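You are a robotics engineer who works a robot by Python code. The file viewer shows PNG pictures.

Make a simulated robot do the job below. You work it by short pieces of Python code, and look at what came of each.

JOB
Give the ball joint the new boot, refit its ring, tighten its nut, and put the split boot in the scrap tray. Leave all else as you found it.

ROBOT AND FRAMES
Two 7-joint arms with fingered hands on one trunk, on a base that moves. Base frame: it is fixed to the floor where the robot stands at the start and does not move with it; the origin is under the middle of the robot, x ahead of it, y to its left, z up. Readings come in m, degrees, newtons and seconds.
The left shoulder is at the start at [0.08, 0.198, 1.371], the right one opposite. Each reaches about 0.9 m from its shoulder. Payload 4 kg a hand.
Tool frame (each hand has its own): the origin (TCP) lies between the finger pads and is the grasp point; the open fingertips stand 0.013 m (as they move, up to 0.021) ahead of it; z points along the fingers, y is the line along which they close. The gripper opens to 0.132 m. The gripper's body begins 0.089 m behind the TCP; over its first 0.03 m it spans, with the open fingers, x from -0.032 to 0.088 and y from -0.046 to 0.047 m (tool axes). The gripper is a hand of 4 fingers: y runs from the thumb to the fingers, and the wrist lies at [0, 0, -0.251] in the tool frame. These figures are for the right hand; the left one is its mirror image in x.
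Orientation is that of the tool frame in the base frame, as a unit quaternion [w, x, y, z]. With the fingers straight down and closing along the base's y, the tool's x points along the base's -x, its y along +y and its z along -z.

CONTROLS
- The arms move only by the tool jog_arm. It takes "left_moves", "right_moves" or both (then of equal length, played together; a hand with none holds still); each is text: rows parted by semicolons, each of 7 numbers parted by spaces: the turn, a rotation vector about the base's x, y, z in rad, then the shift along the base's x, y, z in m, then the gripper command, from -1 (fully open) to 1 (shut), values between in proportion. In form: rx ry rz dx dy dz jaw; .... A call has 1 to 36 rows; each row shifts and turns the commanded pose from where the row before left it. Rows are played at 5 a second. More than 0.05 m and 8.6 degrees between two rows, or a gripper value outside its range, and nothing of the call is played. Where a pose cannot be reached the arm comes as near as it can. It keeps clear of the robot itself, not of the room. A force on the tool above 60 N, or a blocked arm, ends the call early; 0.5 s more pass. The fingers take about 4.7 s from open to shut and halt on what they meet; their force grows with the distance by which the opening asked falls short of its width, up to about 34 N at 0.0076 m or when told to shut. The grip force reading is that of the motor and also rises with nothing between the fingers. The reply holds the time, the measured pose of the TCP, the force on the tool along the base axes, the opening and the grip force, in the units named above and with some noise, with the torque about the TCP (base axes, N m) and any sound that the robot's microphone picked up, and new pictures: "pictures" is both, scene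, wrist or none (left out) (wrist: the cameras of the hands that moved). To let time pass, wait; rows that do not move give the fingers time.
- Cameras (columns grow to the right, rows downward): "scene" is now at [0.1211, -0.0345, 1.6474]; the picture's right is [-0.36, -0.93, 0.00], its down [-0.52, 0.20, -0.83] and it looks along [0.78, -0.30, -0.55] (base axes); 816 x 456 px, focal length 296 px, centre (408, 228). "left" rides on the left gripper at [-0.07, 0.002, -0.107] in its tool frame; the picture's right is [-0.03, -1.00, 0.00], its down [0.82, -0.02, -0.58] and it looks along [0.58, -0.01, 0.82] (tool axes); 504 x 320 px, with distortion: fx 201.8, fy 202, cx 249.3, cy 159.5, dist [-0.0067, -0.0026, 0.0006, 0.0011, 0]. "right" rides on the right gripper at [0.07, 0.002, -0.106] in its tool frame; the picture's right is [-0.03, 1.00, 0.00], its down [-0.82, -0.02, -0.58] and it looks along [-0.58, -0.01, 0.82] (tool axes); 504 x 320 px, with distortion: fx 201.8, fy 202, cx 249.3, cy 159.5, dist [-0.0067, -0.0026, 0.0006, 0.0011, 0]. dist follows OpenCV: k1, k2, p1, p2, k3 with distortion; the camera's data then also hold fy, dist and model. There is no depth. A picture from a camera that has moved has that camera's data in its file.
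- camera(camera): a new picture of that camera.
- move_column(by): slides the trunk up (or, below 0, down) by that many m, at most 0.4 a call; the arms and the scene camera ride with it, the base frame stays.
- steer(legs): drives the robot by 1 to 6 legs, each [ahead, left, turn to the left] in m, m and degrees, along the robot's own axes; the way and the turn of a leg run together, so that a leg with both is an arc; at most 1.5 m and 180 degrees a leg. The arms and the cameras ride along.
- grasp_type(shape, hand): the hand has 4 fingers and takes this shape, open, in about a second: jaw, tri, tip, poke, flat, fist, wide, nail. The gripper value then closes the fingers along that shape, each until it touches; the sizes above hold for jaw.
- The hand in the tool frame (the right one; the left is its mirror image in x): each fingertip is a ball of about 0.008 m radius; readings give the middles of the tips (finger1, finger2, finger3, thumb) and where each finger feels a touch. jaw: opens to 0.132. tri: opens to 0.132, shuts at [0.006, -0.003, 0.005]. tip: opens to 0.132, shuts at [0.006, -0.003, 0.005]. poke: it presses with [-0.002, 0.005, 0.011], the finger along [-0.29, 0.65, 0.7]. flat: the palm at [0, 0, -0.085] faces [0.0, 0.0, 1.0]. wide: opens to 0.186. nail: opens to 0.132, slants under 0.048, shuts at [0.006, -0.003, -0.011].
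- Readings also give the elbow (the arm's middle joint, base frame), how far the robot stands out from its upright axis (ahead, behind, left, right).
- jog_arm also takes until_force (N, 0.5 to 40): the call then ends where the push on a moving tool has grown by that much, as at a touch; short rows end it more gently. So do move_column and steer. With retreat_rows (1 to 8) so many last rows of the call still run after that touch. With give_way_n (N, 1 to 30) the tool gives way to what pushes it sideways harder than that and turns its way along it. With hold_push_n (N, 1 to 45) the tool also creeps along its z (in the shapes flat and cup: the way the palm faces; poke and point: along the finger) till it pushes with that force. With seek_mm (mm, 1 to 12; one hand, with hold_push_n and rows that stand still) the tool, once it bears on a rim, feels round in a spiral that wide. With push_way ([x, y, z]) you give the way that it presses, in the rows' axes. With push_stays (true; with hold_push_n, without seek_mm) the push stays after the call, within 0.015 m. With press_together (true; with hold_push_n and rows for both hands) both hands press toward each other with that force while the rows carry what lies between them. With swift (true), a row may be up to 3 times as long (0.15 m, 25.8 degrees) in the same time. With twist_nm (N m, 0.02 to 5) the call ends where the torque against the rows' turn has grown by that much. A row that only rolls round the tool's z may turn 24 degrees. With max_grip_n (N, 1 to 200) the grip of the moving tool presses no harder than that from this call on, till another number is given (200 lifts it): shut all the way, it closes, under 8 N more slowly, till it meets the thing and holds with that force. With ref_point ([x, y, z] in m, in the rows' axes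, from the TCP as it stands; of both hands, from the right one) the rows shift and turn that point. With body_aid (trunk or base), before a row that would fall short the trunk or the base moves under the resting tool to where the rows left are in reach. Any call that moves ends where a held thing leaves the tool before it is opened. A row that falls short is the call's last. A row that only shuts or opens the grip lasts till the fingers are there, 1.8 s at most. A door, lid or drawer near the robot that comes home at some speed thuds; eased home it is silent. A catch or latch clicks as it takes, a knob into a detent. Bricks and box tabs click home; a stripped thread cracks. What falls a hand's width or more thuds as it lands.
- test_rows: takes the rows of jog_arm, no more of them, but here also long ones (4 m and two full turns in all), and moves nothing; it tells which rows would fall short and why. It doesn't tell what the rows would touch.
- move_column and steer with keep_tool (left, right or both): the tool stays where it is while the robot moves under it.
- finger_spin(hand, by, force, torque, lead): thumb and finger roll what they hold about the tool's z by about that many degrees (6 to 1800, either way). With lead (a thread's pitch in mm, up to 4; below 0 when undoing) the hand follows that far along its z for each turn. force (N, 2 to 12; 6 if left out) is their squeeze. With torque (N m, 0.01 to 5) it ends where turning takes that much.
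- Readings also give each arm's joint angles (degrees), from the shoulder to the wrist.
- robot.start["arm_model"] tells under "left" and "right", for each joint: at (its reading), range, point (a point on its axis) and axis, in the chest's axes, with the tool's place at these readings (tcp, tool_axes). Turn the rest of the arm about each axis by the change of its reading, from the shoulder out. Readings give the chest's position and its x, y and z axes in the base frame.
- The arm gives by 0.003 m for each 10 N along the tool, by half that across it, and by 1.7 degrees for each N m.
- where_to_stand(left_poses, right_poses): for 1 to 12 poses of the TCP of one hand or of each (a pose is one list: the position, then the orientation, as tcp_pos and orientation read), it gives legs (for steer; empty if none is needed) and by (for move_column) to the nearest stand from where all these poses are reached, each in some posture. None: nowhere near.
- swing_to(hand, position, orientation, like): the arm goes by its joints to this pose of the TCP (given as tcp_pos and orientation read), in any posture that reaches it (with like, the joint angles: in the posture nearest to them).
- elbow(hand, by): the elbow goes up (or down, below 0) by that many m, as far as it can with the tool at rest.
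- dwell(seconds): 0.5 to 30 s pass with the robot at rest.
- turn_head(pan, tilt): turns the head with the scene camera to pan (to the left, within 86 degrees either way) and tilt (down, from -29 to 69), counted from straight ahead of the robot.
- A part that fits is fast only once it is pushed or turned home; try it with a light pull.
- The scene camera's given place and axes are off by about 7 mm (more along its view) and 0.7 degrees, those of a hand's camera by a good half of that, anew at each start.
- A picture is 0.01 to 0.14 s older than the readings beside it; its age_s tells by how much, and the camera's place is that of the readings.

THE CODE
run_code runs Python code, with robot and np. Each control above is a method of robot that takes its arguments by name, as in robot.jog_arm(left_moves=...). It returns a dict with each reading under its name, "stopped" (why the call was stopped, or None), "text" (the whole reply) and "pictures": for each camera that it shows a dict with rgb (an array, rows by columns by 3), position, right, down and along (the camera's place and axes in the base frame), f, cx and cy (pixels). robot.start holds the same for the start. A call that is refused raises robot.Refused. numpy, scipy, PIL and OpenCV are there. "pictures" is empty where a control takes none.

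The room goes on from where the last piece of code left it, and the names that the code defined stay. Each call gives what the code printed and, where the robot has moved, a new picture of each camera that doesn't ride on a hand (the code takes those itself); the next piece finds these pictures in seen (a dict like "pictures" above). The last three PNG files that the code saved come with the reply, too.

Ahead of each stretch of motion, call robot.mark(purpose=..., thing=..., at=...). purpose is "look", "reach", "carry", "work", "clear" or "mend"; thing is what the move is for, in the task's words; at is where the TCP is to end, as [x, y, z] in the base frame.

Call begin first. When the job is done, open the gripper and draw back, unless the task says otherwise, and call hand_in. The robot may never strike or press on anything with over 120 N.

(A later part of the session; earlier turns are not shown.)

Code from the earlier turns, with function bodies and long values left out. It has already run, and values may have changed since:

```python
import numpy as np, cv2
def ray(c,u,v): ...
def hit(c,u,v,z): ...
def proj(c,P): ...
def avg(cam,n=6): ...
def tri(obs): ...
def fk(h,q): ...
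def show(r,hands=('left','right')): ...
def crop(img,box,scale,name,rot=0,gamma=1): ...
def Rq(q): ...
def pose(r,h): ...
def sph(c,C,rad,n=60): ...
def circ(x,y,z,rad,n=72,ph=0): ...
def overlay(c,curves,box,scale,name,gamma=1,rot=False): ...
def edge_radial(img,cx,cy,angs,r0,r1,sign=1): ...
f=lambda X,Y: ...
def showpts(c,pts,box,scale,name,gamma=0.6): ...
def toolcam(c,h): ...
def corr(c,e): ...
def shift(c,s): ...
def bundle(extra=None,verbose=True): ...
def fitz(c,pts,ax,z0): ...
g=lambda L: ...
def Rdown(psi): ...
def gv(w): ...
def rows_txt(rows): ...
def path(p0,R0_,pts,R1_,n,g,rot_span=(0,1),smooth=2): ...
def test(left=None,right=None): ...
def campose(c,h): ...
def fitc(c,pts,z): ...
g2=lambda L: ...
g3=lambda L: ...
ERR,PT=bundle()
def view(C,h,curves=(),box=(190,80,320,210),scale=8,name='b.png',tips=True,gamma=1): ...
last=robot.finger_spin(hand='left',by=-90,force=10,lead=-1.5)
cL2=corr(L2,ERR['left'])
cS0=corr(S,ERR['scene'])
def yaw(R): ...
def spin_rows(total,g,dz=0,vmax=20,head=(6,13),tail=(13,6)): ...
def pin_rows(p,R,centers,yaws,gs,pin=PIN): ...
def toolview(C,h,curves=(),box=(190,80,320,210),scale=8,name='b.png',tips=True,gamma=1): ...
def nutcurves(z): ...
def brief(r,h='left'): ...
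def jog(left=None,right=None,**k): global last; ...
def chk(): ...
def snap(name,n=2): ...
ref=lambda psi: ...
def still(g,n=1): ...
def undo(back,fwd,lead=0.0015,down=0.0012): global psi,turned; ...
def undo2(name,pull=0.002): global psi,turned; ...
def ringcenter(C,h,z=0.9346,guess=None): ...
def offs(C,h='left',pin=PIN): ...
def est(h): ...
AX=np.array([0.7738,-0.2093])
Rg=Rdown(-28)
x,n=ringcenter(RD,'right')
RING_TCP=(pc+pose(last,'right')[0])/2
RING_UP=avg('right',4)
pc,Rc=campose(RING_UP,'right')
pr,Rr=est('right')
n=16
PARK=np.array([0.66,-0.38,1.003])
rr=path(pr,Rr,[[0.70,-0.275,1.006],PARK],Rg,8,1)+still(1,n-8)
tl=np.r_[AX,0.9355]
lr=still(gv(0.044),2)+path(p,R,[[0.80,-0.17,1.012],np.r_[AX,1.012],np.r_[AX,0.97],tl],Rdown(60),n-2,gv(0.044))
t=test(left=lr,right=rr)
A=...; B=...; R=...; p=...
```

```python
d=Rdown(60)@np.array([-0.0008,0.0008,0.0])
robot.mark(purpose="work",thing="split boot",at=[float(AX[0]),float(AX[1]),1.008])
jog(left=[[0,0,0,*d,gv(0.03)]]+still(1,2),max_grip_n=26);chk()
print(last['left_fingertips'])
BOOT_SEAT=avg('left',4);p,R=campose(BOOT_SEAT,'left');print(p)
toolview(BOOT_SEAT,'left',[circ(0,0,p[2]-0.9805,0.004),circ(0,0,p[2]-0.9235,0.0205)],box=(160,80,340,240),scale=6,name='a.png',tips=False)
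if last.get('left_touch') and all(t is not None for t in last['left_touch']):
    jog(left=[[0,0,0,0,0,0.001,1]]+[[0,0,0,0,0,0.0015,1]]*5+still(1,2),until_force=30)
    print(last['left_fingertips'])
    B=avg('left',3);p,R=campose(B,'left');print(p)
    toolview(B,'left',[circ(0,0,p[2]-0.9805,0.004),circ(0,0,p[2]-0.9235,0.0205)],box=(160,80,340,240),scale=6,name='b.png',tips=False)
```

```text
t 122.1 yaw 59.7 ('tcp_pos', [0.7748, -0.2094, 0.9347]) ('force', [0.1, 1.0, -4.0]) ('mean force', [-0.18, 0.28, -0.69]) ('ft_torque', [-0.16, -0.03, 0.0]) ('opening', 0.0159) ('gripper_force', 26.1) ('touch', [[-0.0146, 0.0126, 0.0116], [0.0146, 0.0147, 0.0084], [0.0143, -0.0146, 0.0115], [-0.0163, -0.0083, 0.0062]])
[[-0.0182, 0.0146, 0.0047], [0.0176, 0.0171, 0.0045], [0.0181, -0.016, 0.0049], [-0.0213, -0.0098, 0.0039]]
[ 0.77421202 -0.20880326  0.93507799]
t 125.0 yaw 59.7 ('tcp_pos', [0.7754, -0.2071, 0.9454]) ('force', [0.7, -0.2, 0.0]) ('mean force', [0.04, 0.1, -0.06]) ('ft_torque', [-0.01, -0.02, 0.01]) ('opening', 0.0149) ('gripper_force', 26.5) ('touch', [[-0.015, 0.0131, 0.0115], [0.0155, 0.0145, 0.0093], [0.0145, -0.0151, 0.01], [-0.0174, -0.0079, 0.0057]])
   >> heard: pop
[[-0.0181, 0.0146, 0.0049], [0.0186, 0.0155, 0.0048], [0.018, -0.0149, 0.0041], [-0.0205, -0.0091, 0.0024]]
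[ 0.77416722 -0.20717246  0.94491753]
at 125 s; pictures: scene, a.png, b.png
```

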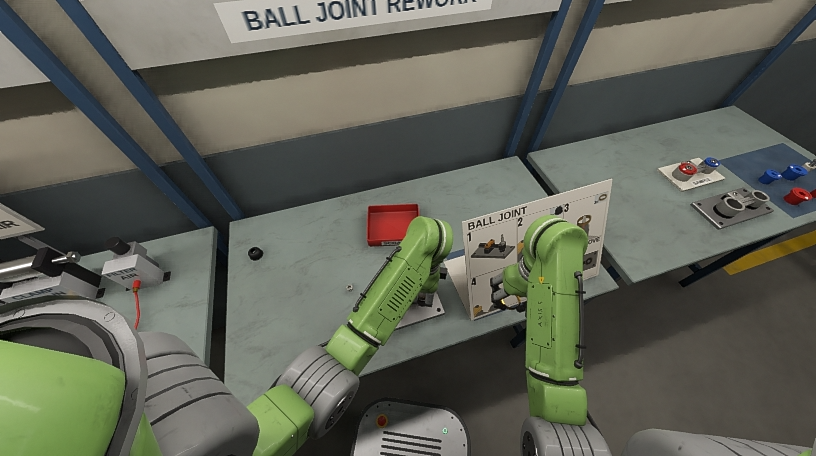

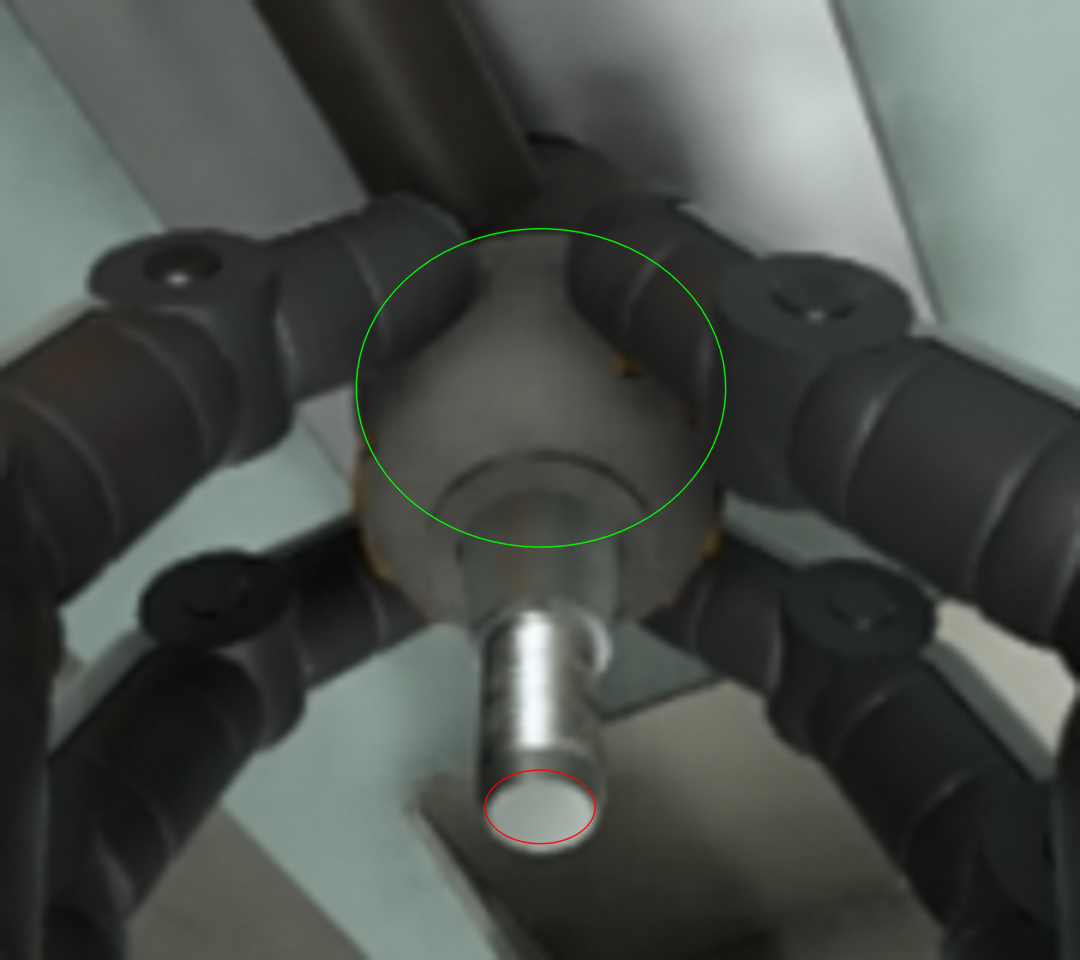

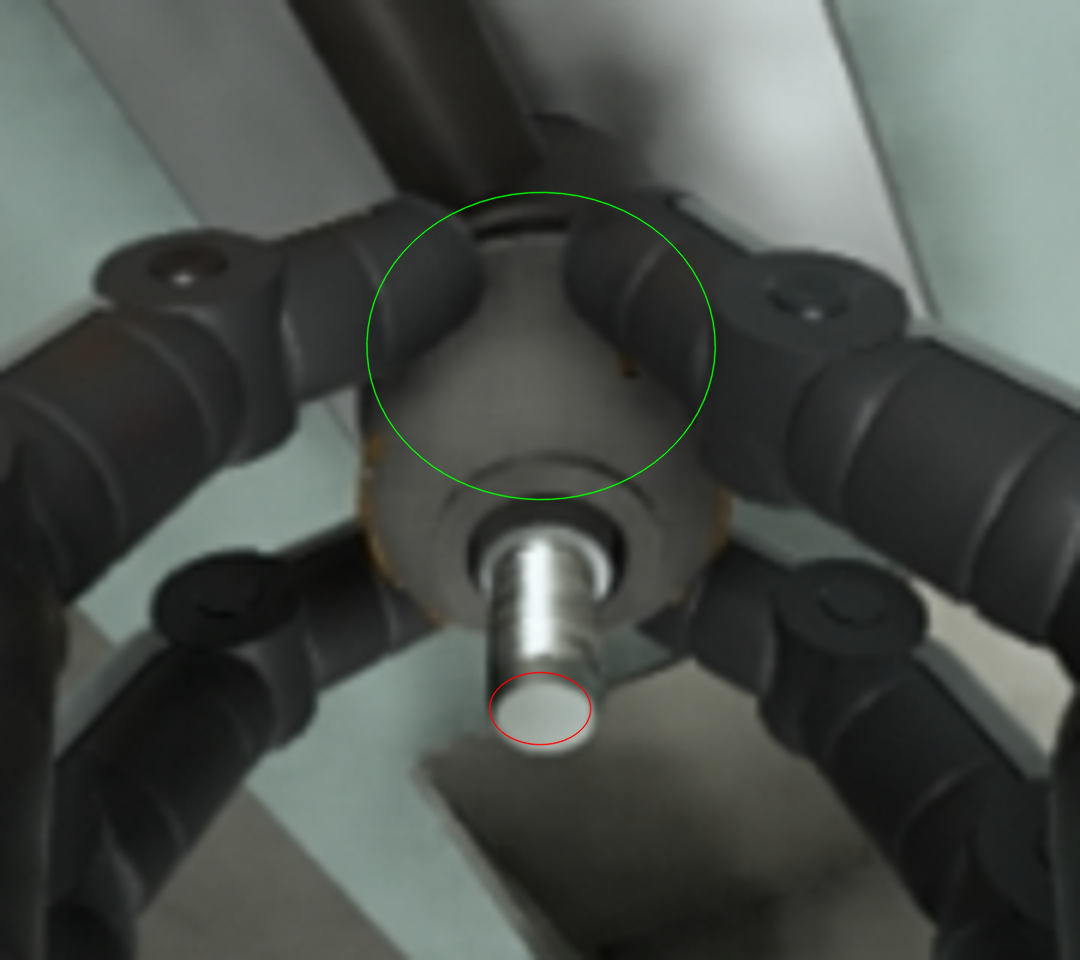

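```python
robot.mark(purpose="carry",thing="split boot",at=[1.04,-0.205,0.88])
jog(left=[[0,0,0,0,-0.0003,0.003,1],[0,0,0,0,-0.0003,0.006,1]]+[[0,0,0,0,0,dz,1] for dz in (0.009,0.012,0.012,0.012,0.008)],max_grip_n=16)
print(last['left_fingertips'])
BOOT_UP=avg('left',4);p,R=campose(BOOT_UP,'left');print(p)
toolview(BOOT_UP,'left',[circ(0,0,p[2]-0.9805,0.004),circ(0,0,p[2]-0.9215,0.0195)],box=(160,50,340,210),scale=6,name='b.png',tips=False)
S2=avg('scene',4);cS=corr(S2,ERR['scene'])
crop(S2['rgb'],(355,195,435,255),12,'a.png');crop(S2['rgb'],(235,235,275,270),20,'c.png',gamma=0.6)
```

```text
t 126.9 yaw 59.7 ('tcp_pos', [0.7757, -0.2082, 1.0067]) ('force', [-0.6, -0.3, 0.5]) ('ft_torque', [0.0, 0.0, 0.01]) ('opening', 0.0143) ('gripper_force', 16.1) ('touch', [[-0.0153, 0.0122, 0.0111], [0.0152, 0.0134, 0.0078], [0.0148, -0.0143, 0.0088], [-0.017, -0.0081, 0.0059]])
[[-0.0181, 0.0146, 0.0049], [0.0186, 0.0155, 0.0048], [0.0169, -0.0154, 0.0046], [-0.0205, -0.0091, 0.0024]]
[ 0.7740076  -0.20873367  1.00785125]
at 127 s; pictures: scene, b.png, a.png, c.png
```

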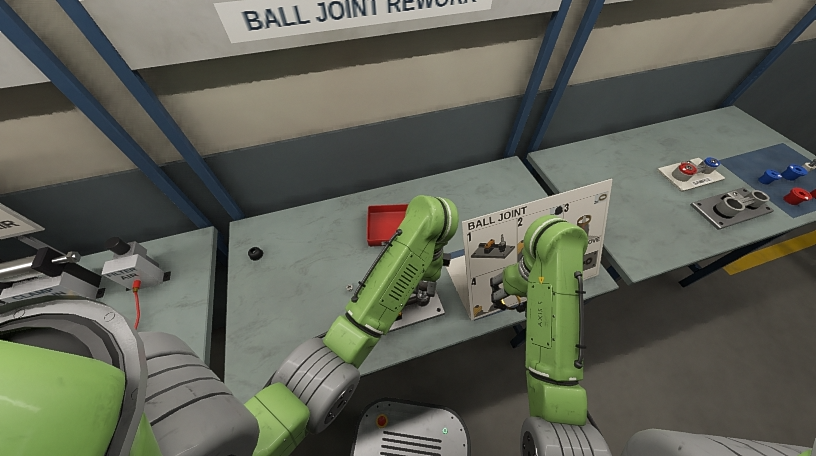

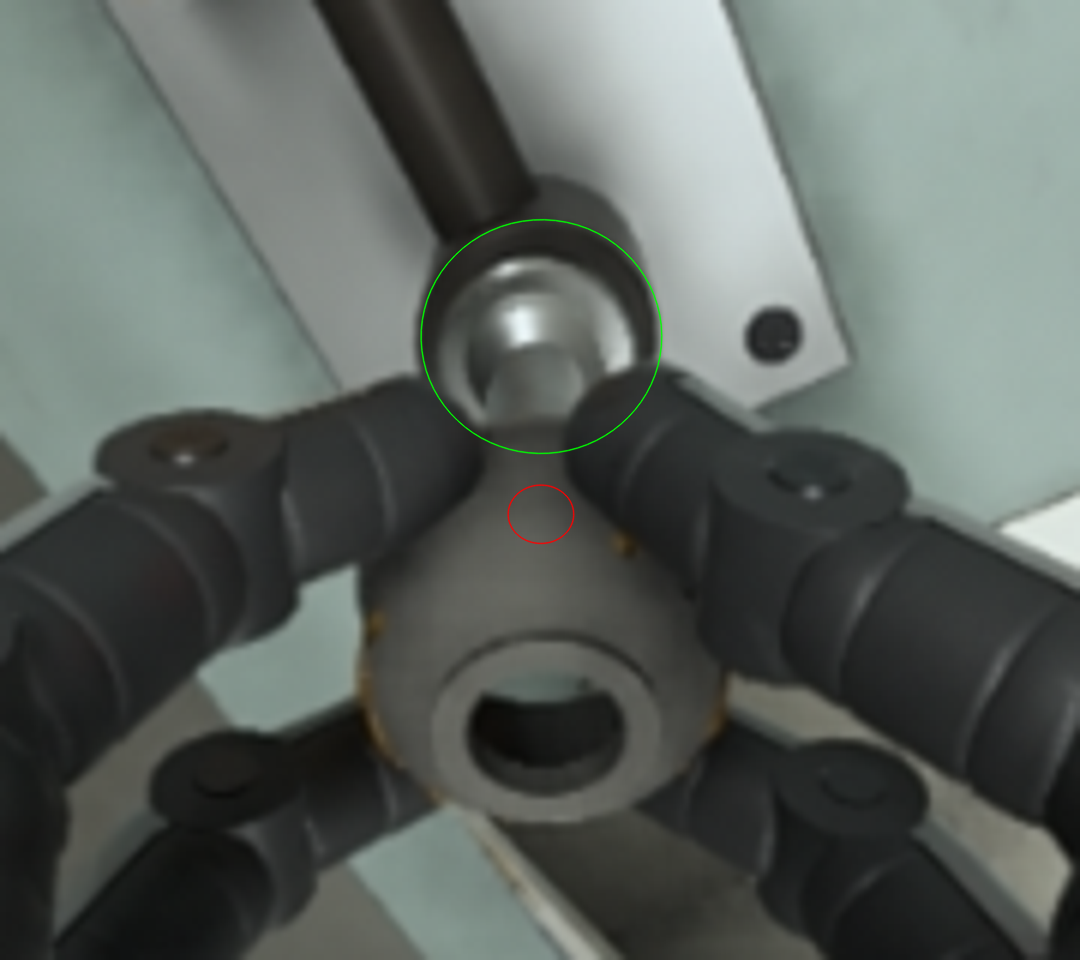

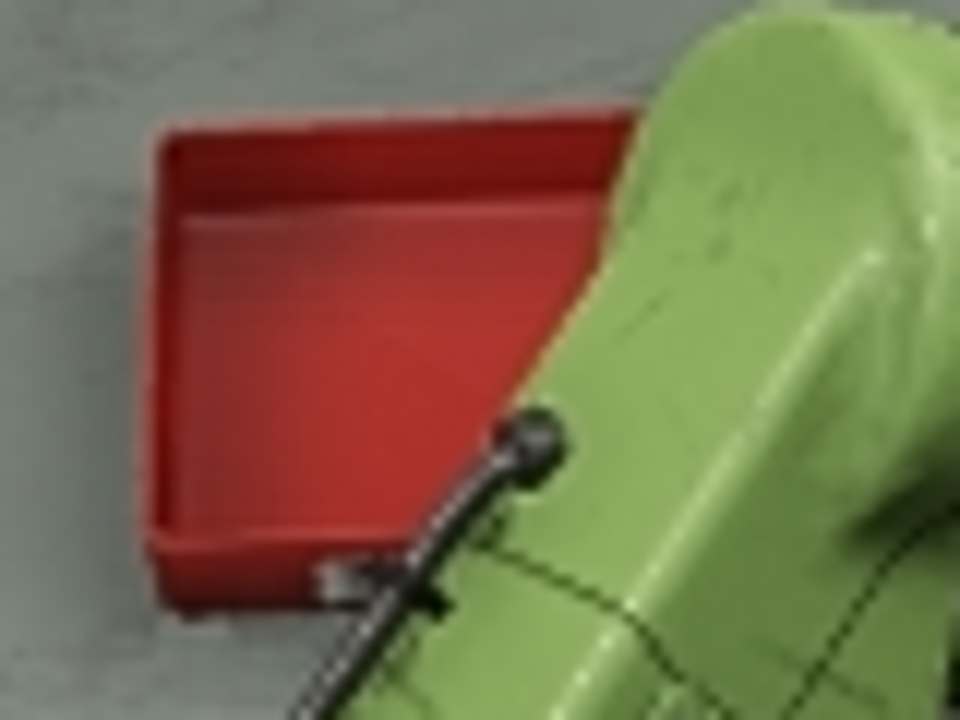

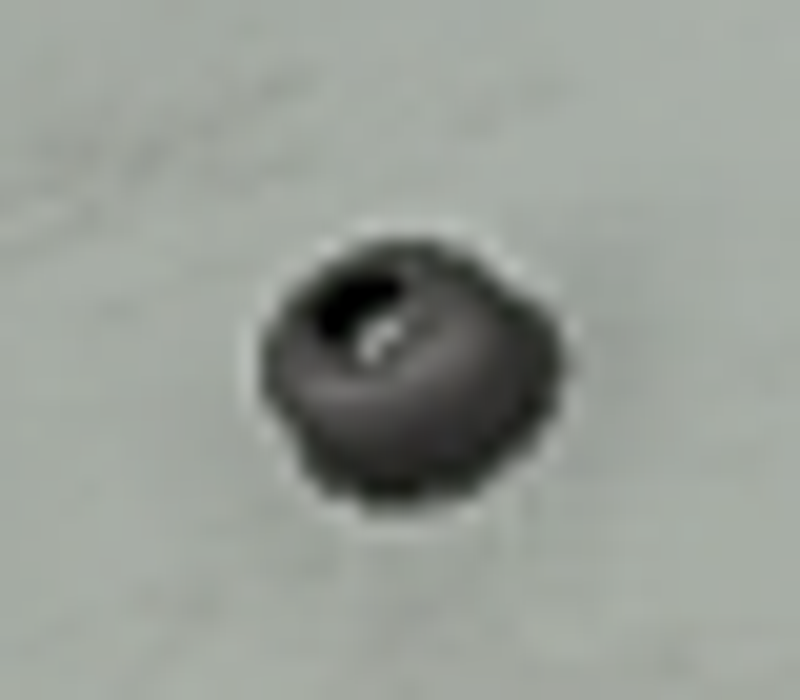

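```python
print('rim FL',tri([(cS,355+145/12,195+548/12),(cS0,346,268)]),'rim BL',tri([(cS,355+160/12,195+130/12),(cS0,349,247)]))
for n_,uv in dict(FL=(346,268),FR=(390,266.5),BL=(349,247),BR=(389.5,245.5)).items(): print(n_,np.round(hit(cS0,*uv,0.90),3))
print(hit(cS,355+145/12,195+548/12,0.9),hit(cS,355+160/12,195+130/12,0.9),hit(cS,355+165/12,195+615/12,0.86),hit(cL2,1148/2.5,131/2.5,0.9))
NB=hit(cS,235+368/20,235+322/20,0.889);print('new boot',NB,hit(cS0,252.3,278.5,0.889))
p,R=est('left');tt=np.array([1.035,-0.19,0.89])
lr=path(p,R,[p+[0.03,0.002,0.006],tt+[-0.01,0,0.075],tt+[0,0,0.03],tt],Rdown(72),13,1)
test(left=lr+[[0,0,0,0,0,-0.014,1]])
```

```text
rim FL (array([ 1.    , -0.118 ,  0.9111]), array([0.0004, 0.0004])) rim BL (array([ 1.1377, -0.1587,  0.902 ]), array([0.0013, 0.0013]))
FL [ 1.013 -0.12   0.9  ]
FR [ 0.959 -0.279  0.9  ]
BL [ 1.14  -0.158  0.9  ]
BR [ 1.088 -0.319  0.9  ]
[ 1.0072928  -0.11834339  0.9       ] [ 1.13929381 -0.16028657  0.9       ] [ 1.01124301 -0.12012131  0.86      ] [ 0.95959759 -0.27811144  0.9       ]
new boot [1.10045848 0.21720447 0.889     ] [1.09596627 0.21549192 0.889     ]
TEST every row is in reach
left fingertips at the last pose, as now bent (base frame): [[1.027, -0.17, 0.871], [1.015, -0.204, 0.872], [1.045, -0.213, 0.871], [1.05, -0.174, 0.873]]
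at 127 s; pictures: scene
```

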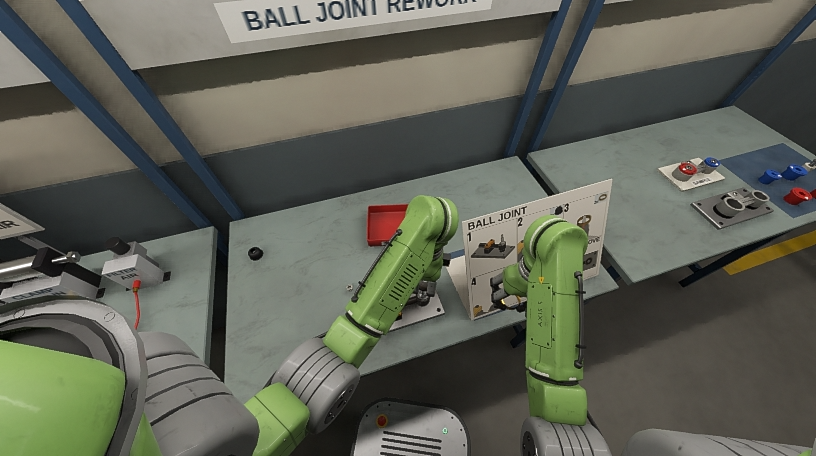

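```python
tt=np.array([1.037,-0.207,0.888])
lr=path(p,R,[p+[0.03,0.002,0.006],tt+[-0.01,0,0.075],tt+[0,0,0.03],tt],Rdown(-18),14,1,rot_span=(0,0.85))
t=test(left=lr+[[0,0,0,0,0,-0.014,1]])
if t.startswith('every'):
    robot.mark(purpose="carry",thing="split boot",at=[1.037,-0.207,0.878])
    jog(left=lr);chk()
    jog(left=[[0,0,0,0,0,-dz,1] for dz in (0.004,0.003,0.002,0.002,0.002,0.002)],until_force=2.5)
    print(last['left_joint angles'],last['right_joint angles'],last['chest position'])
    A=avg('left',2);crop(A['rgb'],(0,0,504,320),2.5,'a.png')
```

```text
TEST every row is in reach
left fingertips at the last pose, as now bent (base frame): [[1.059, -0.201, 0.869], [1.025, -0.188, 0.87], [1.015, -0.218, 0.869], [1.054, -0.223, 0.871]]
t 130.9 yaw -18.2 ('tcp_pos', [1.0376, -0.2084, 0.8874]) ('force', [0.2, 0.0, 0.1]) ('ft_torque', [0.0, 0.03, 0.0]) ('opening', 0.0143) ('gripper_force', 11.1) ('touch', [[-0.0151, 0.0133, 0.0115], [0.0152, 0.0125, 0.0051], [0.0147, -0.0154, 0.0104], [-0.0156, -0.0088, 0.006]])
t 132.5 yaw -18.2 ('tcp_pos', [1.0375, -0.2079, 0.8781]) ('force', [-0.6, -0.4, 1.9]) ('ft_torque', [0.0, 0.0, -0.02]) ('opening', 0.0138) ('gripper_force', 14.1) ('touch', [[-0.0151, 0.0125, 0.0109], [0.0151, 0.0132, 0.0054], [0.0151, -0.0152, 0.0109], [-0.0172, -0.0081, 0.006]])
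   >> stopped in row 6 (left hand): the force on the tool changed by as much as was asked; the commanded pose now lies on the row's line, as far along as the tool got
[-5.7, 49.5, 7.8, 16.3, 154.3, 87.6, -100.0] [-1.5, -34.1, 66.8, 82.6, 114.3, 154.5, 25.8] [0.3989, -0.0275, 1.4206]
at 133 s; pictures: scene, a.png
```

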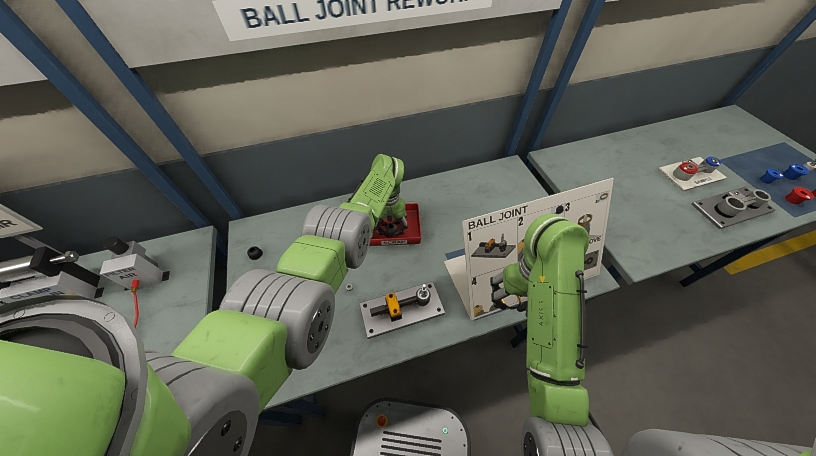

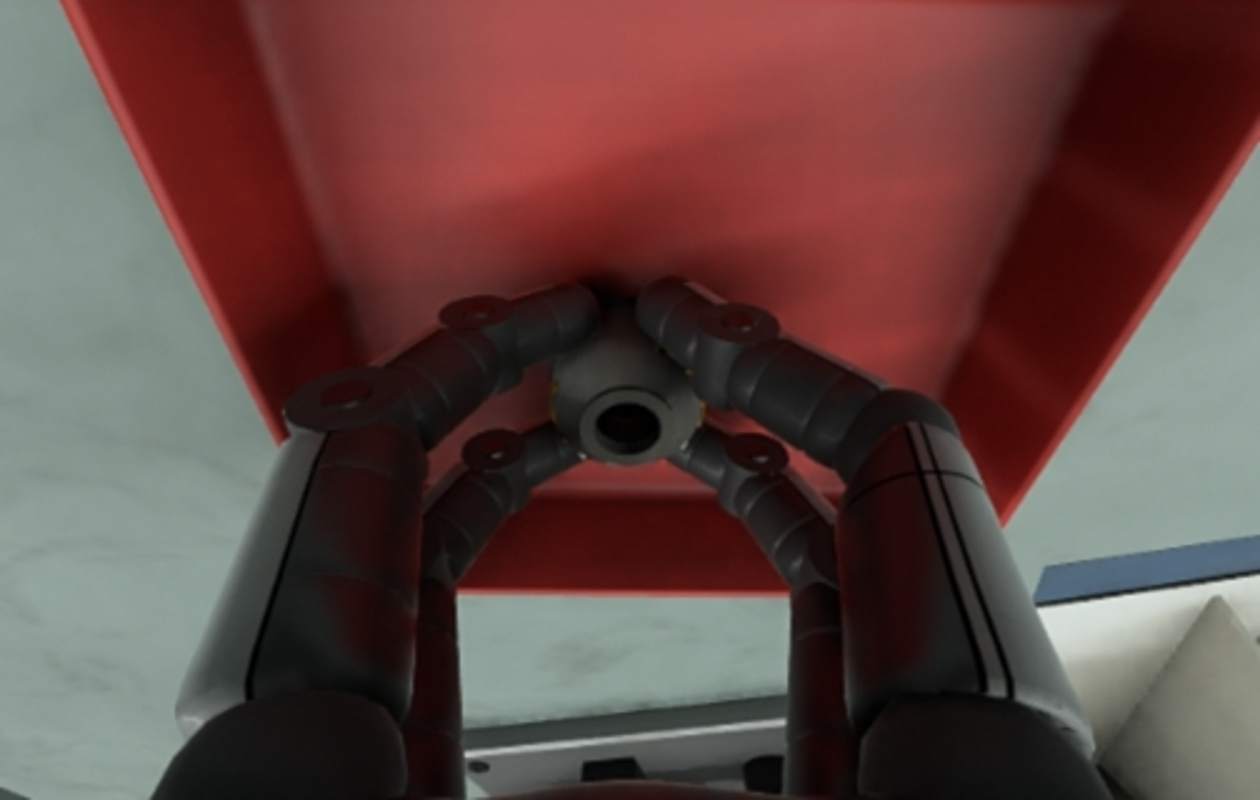

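```python
p,R=est('left');tn=np.array([1.099,0.217,0.918]);g=gv(0.044)
lr=path(p,R,[p+[0,0,0.06],p+[0.015,0.09,0.085],tn+[0,-0.02,0.035],tn],Rdown(28),15,g,rot_span=(0.25,1))
t=test(left=lr+[[0,0,0,0,0,-0.043,g]])
if t.startswith('every'):
    robot.mark(purpose="clear",thing="split boot",at=(p+[0,0,0.06]).tolist())
    jog(left=[[0,0,0,0,0,0.001,g]]+still(g));chk()
    robot.mark(purpose="reach",thing="new boot",at=[1.099,0.217,0.876])
    jog(left=lr)
    NB1=avg('left',4);p,R=campose(NB1,'left');print(p)
    toolview(NB1,'left',[circ(0,0,p[2]-0.889,0.0105),circ(0,0,p[2]-0.862,0.0205)],box=(160,60,340,220),scale=6,name='b.png',tips=False,gamma=0.6)
```

```text
TEST every row is in reach
left fingertips at the last pose, as now bent (base frame): [[1.109, 0.237, 0.87], [1.077, 0.221, 0.871], [1.091, 0.193, 0.87], [1.123, 0.217, 0.871]]
t 133.4 yaw -18.2 ('tcp_pos', [1.0372, -0.2075, 0.8794]) ('force', [-0.2, -0.1, 0.3]) ('ft_torque', [0.02, 0.0, 0.01]) ('opening', 0.0455) ('gripper_force', 0.0)
t 137.7 yaw 28.1 ('tcp_pos', [1.0983, 0.2159, 0.9178]) ('force', [0.4, 0.6, -1.1]) ('ft_torque', [0.01, -0.01, -0.02]) ('opening', 0.0447) ('gripper_force', 0.1)
[1.0970583  0.21624824 0.91878881]
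at 138 s; pictures: scene, b.png
```

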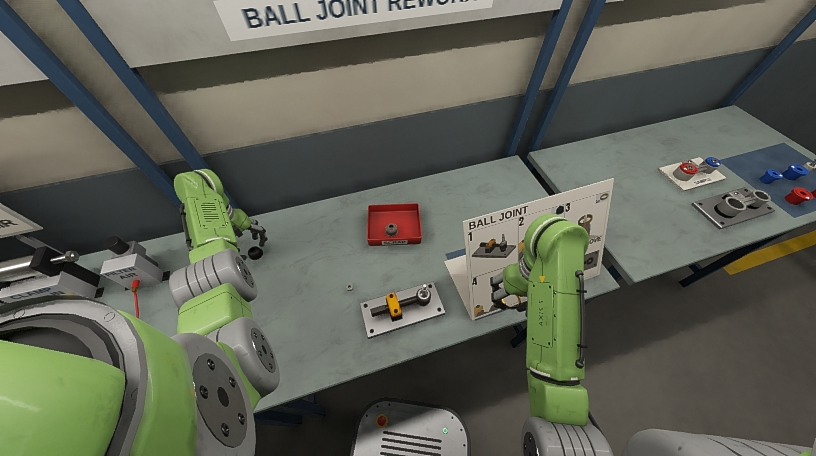

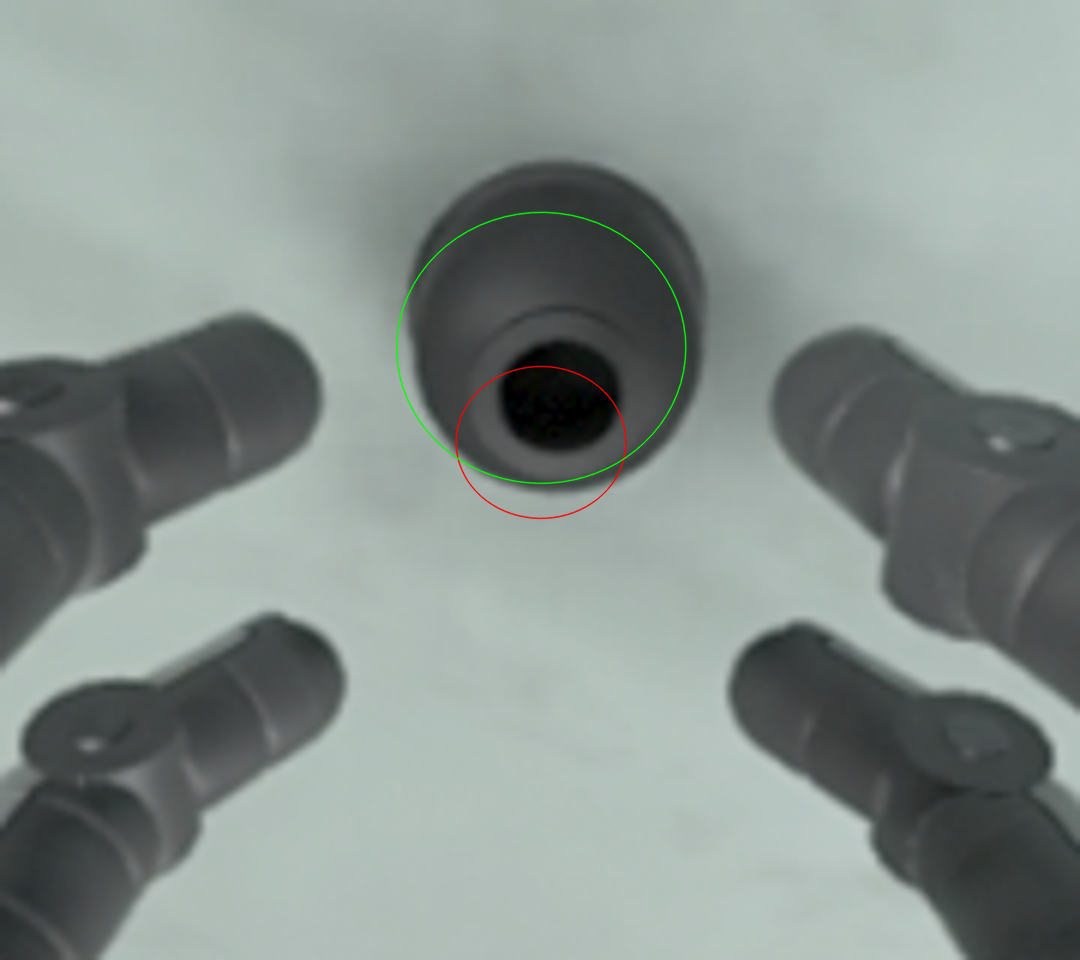

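```python
ct=corr(toolcam(NB1,'left'),ERR['left'])
p,R=est('left')
a=hit(ct,160+560/6,60+396/6,p[2]-0.8887)
b=fitc(ct,[(160+X/6,60+Y/6) for X,Y in [(407,300),(432,222),(490,175),(555,160),(630,180),(685,232),(708,305)]],p[2]-0.8615);print(a,b)
o=(a[:2]+b[0][:2])/2
tl=p+R@np.r_[o,0];tl[2]=0.876;print(tl)
robot.mark(purpose="reach",thing="new boot",at=tl.tolist())
jog(left=path(p,R,[tl+[0,0,0.025],tl],Rdown(28),6,gv(0.04)))
NB2=avg('left',4);p,R=campose(NB2,'left');print(p)
toolview(NB2,'left',[circ(0,0,p[2]-0.8887,0.0105),circ(0,0,p[2]-0.8615,0.0205)],box=(160,80,340,240),scale=6,name='b.png',tips=False,gamma=0.6)
```

```text
[-0.00674593 -0.00219634  0.02959441] (array([-0.00627156, -0.00196109,  0.02089839]), np.float64(0.15759256154983028))
[1.10439871 0.21731204 0.876     ]
t 139.4 yaw 28.1 ('tcp_pos', [1.1048, 0.2184, 0.8772]) ('force', [0.3, 0.1, 0.7]) ('ft_torque', [0.06, -0.01, 0.0]) ('opening', 0.0385) ('gripper_force', 0.1)
[1.10410431 0.21767189 0.8760686 ]
at 139 s; pictures: scene, b.png
```

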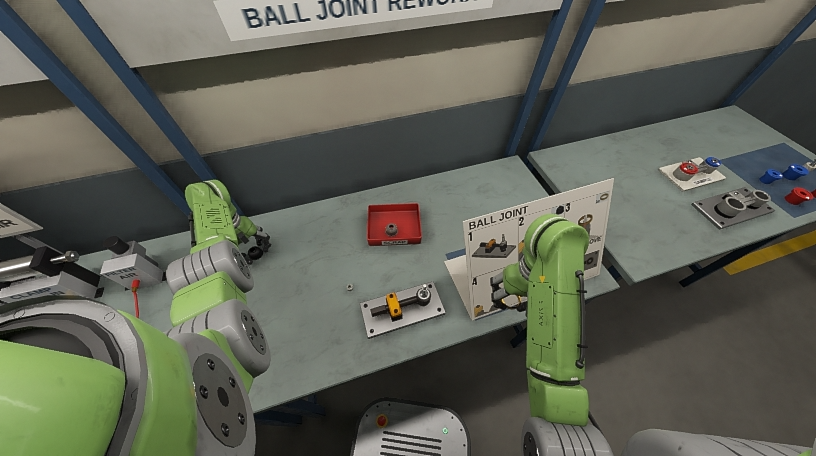

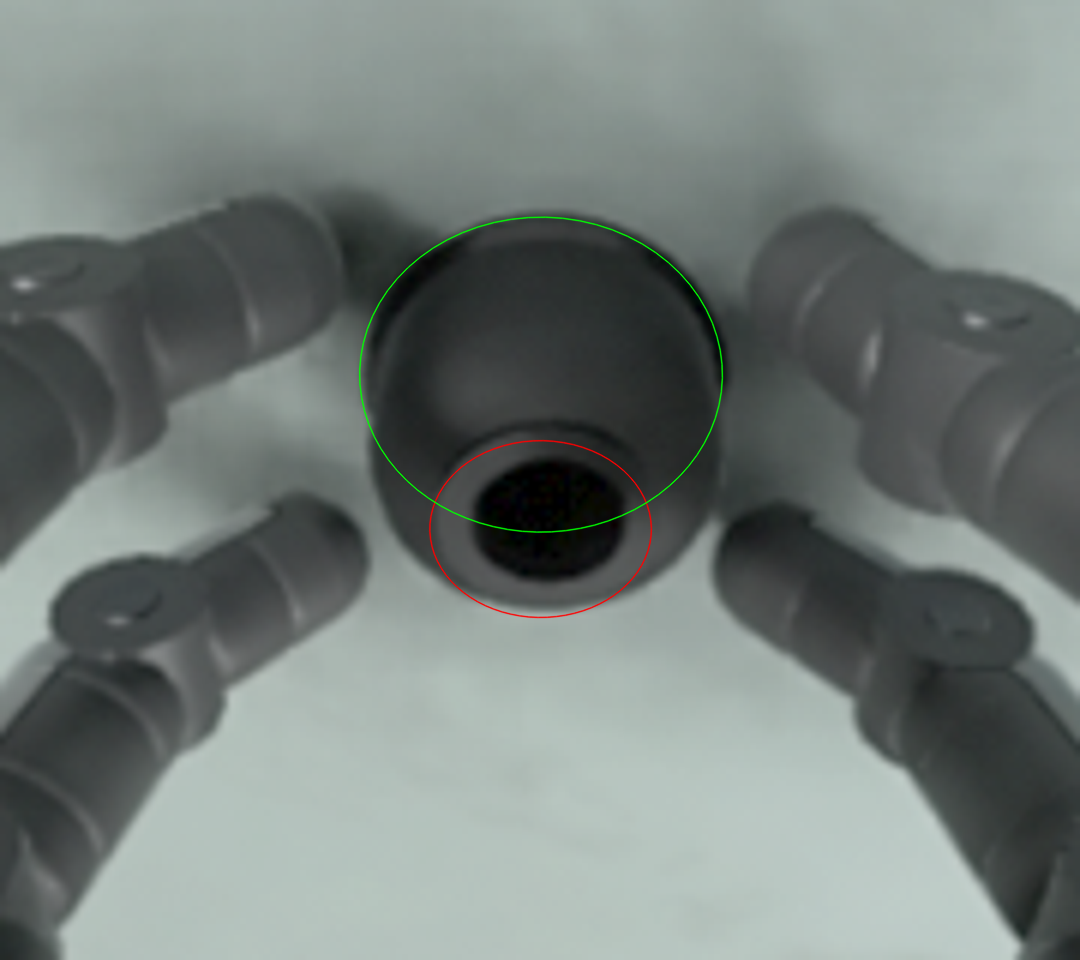

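```python
d=Rdown(28)@np.array([-0.0004,-0.0006,0.001])
jog(left=[[0,0,0,*d,gv(0.028)]]+still(1,1),max_grip_n=15);chk()
print(last['left_fingertips'])
NB3=avg('left',4);p,R=campose(NB3,'left');print(p)
toolview(NB3,'left',[circ(0,0,p[2]-0.8887,0.0105),circ(0,0,p[2]-0.8615,0.0205)],box=(160,80,340,240),scale=6,name='b.png',tips=False,gamma=0.6)
```

```text
t 141.0 yaw 28.1 ('tcp_pos', [1.1054, 0.2172, 0.8755]) ('force', [0.9, 0.6, 0.2]) ('ft_torque', [0.03, 0.04, -0.02]) ('opening', 0.0226) ('gripper_force', 15.3) ('touch', [[-0.0151, 0.0121, 0.0045], [0.0137, 0.0114, 0.0031], [0.0139, -0.0133, 0.0033], [-0.015, -0.0124, 0.0045]])
[[-0.0181, 0.0157, 0.0043], [0.0183, 0.0146, 0.0028], [0.018, -0.0159, 0.0026], [-0.0187, -0.016, 0.0038]]
[1.1038681  0.21792808 0.87534663]
at 141 s; pictures: scene, b.png
```

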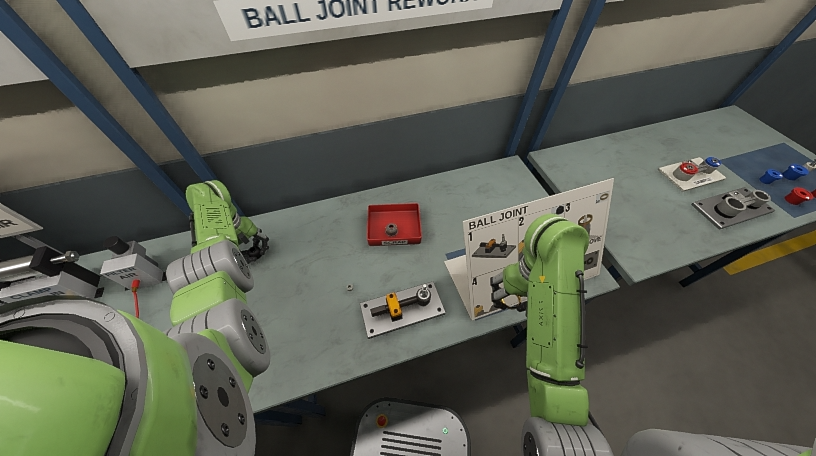

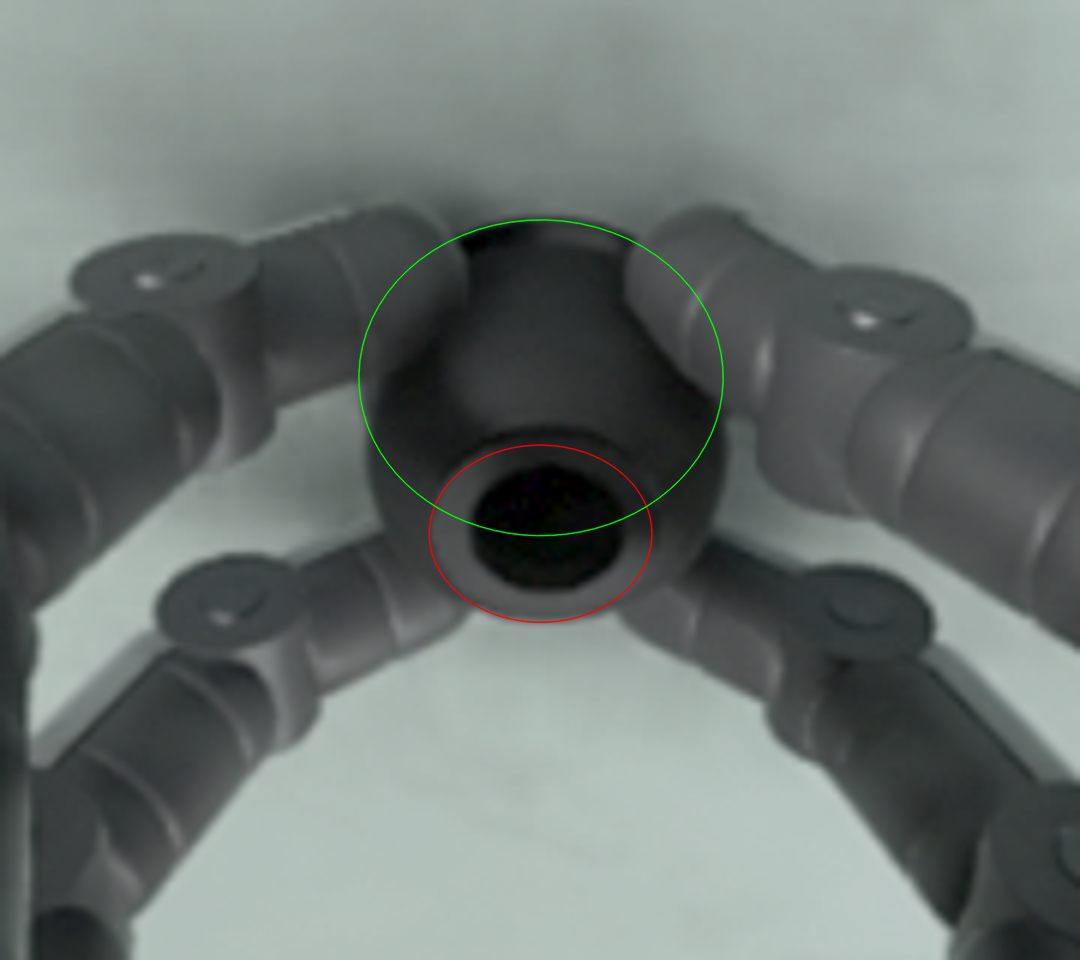

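```python
p,R=est('left');tb=np.array([0.7742,-0.2085,1.007])
lr=path(p,R,[p+[0,0,0.04],p+[-0.08,-0.10,0.11],tb+[0.03,0.04,0.012],tb+[0,0,0.008],tb],Rdown(60),18,1,rot_span=(0.15,0.95))
t=test(left=lr)
if t.startswith('every'):
    robot.mark(purpose="carry",thing="new boot",at=[0.7742,-0.2085,0.937])
    jog(left=lr);print(last['left_fingertips'],last['left_joint angles'])
    NB4=avg('left',4);p,R=campose(NB4,'left');print(p)
    toolview(NB4,'left',[circ(0,0,-0.0134,0.0105),circ(0,0,p[2]-0.9215,0.0195)],box=(160,50,340,210),scale=6,name='b.png',tips=False,gamma=0.8)
```

```text
TEST every row is in reach
left fingertips at the last pose, as now bent (base frame): [[0.772, -0.185, 1.004], [0.755, -0.218, 1.005], [0.781, -0.233, 1.005], [0.8, -0.201, 1.004]]
t 145.8 yaw 59.6 ('tcp_pos', [0.7754, -0.211, 1.0095]) ('force', [0.1, -0.7, -0.3]) ('ft_torque', [-0.02, -0.02, -0.02]) ('opening', 0.0221) ('gripper_force', 15.0) ('touch', [[-0.0138, 0.0113, 0.0059], [0.0141, 0.0116, 0.0039], [0.0139, -0.0122, 0.0053], [-0.0148, -0.0135, 0.0039]])
[[-0.0176, 0.0153, 0.0042], [0.0183, 0.0146, 0.0028], [0.0183, -0.0162, 0.0045], [-0.0187, -0.016, 0.0038]] [-28.0, -17.5, 61.5, 70.1, 116.7, 151.9, -37.6]
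[ 0.77481852 -0.20877741  1.01013103]
at 146 s; pictures: scene, b.png
```

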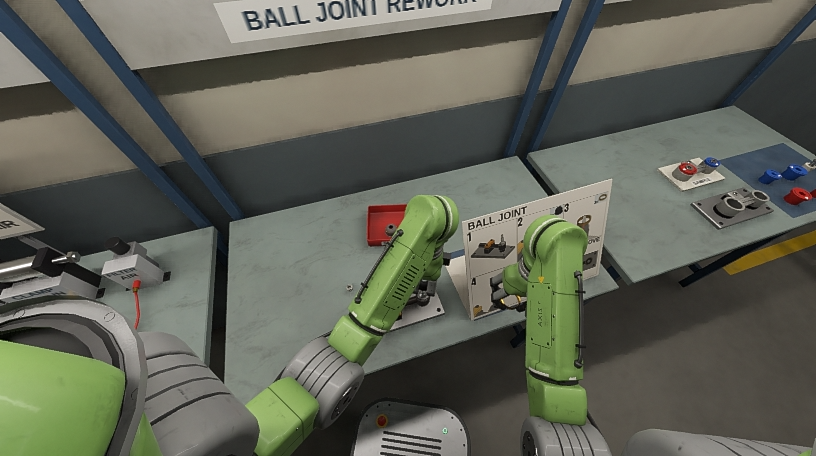

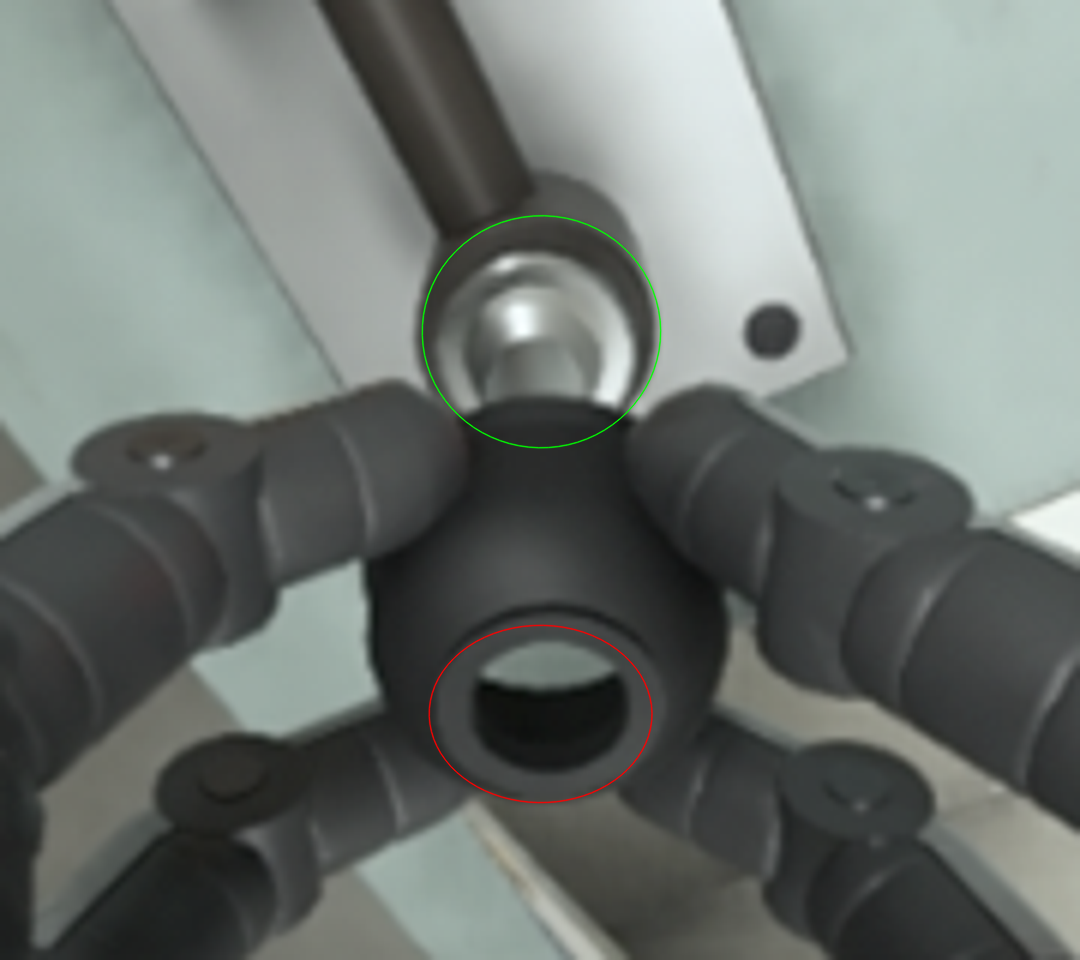

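```python
d=Rdown(60)@np.array([0.0006,0.0015,0])
jog(left=[[0,0,0,d[0]*.6,d[1]*.6,-0.007,1],[0,0,0,d[0]*.4,d[1]*.4,-0.012,1],[0,0,0,0,0,-0.009,1],[0,0,0,0,0,-0.005,1]]);chk()
jog(left=[[0,0,0,0,0,-0.004,1]]*5,until_force=5)
NB5=avg('left',4);p,R=campose(NB5,'left');print(p,last['left_fingertips'])
toolview(NB5,'left',[circ(0,0,-0.0134,0.0105),circ(0,0,p[2]-0.9805,0.004)],box=(160,80,340,240),scale=6,name='b.png',tips=False,gamma=0.8)
```

```text
t 147.1 yaw 59.6 ('tcp_pos', [0.7766, -0.208, 0.9735]) ('force', [0.6, 0.3, 0.2]) ('ft_torque', [0.0, 0.0, -0.03]) ('opening', 0.0224) ('gripper_force', 15.4) ('touch', [[-0.014, 0.0129, 0.0054], [0.0135, 0.0108, 0.0046], [0.014, -0.0135, 0.0048], [-0.0139, -0.012, 0.003]])
t 148.6 yaw 59.6 ('tcp_pos', [0.7752, -0.2081, 0.9553]) ('force', [0.0, 0.6, 0.5]) ('ft_torque', [-0.03, 0.02, 0.0]) ('opening', 0.0223) ('gripper_force', 14.8) ('touch', [[-0.0142, 0.0128, 0.0057], [0.0137, 0.0108, 0.004], [0.0138, -0.0127, 0.0062], [-0.0154, -0.012, 0.0031]])
[ 0.77407176 -0.20886696  0.95546514] [[-0.0173, 0.0161, 0.0037], [0.0183, 0.0146, 0.0028], [0.0177, -0.0147, 0.0048], [-0.0189, -0.0149, 0.0026]]
at 149 s; pictures: scene, b.png
```

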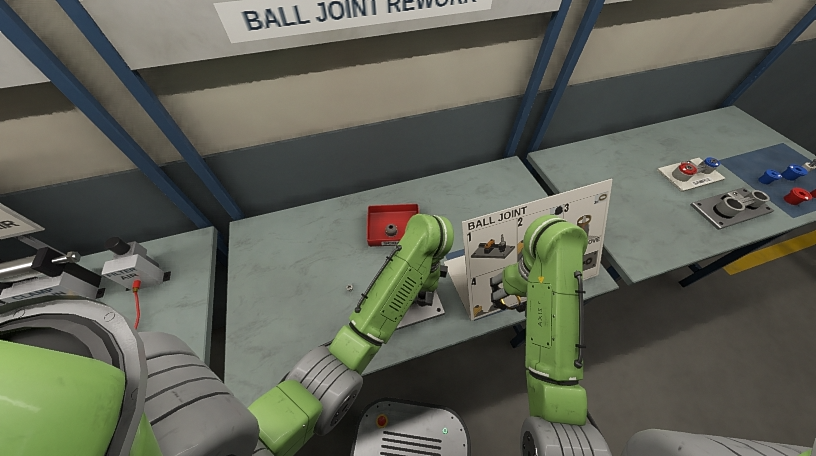

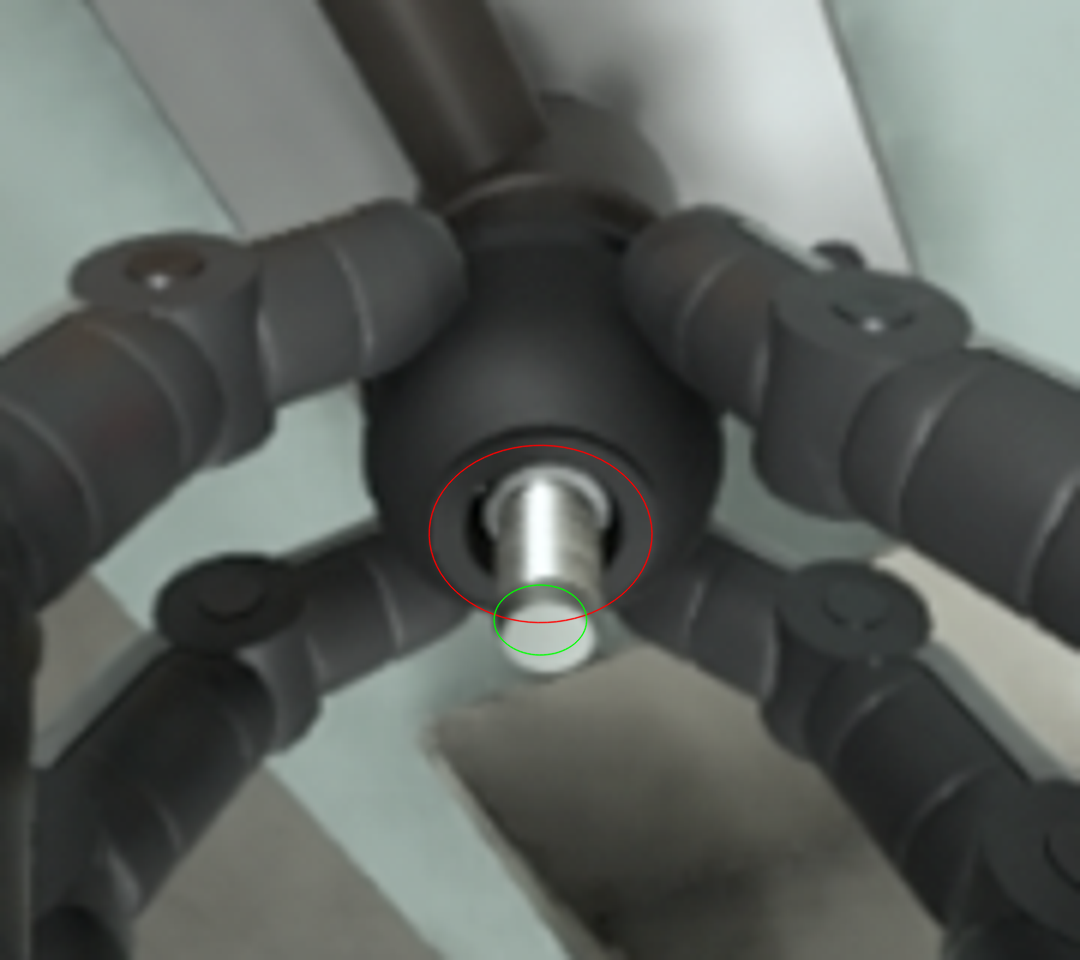

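```python
d=Rdown(60)@np.array([0.0012,-0.0003,0])
robot.mark(purpose="work",thing="new boot",at=[0.774,-0.209,0.937])
jog(left=[[0,0,0,d[0],d[1],-0.003,1]]+[[0,0,0,0,0,-0.003,1]]*2+[[0,0,0,0,0,-0.002,1]]*3+[[0,0,0,0,0,-0.0015,1]]*7+still(1,2),until_force=20,max_grip_n=22)
NB6=avg('left',4);p,R=campose(NB6,'left');print(p,last['left_fingertips'])
toolview(NB6,'left',[circ(0,0,-0.0134,0.0105),circ(0,0,p[2]-0.9805,0.004)],box=(160,80,340,240),scale=6,name='b.png',tips=False,gamma=0.8)
B=avg('right',3);crop(B['rgb'],(390,60,504,180),8,'a.png',gamma=0.7)
```

```text
t 152.1 yaw 59.7 ('tcp_pos', [0.7741, -0.2111, 0.9362]) ('force', [-3.7, 0.5, 4.2]) ('mean force', [-1.26, 3.9, 18.87]) ('ft_torque', [0.07, 0.07, -0.01]) ('opening', 0.0222) ('gripper_force', 22.1) ('touch', [[-0.014, 0.0122, 0.0057], [0.0137, 0.0107, 0.0057], [0.014, -0.0124, 0.0051], [-0.016, -0.0108, 0.0023]])
   >> heard: snap
   >> stopped in row 15 (left hand): the force on the tool changed by as much as was asked; the commanded pose now lies on the row's line, as far along as the tool got
[ 0.77399985 -0.20895638  0.9374182 ] [[-0.0179, 0.0151, 0.0027], [0.0183, 0.0146, 0.0028], [0.0186, -0.0152, 0.002], [-0.0202, -0.0142, 0.0027]]
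at 152 s; pictures: scene, b.png, a.png
```

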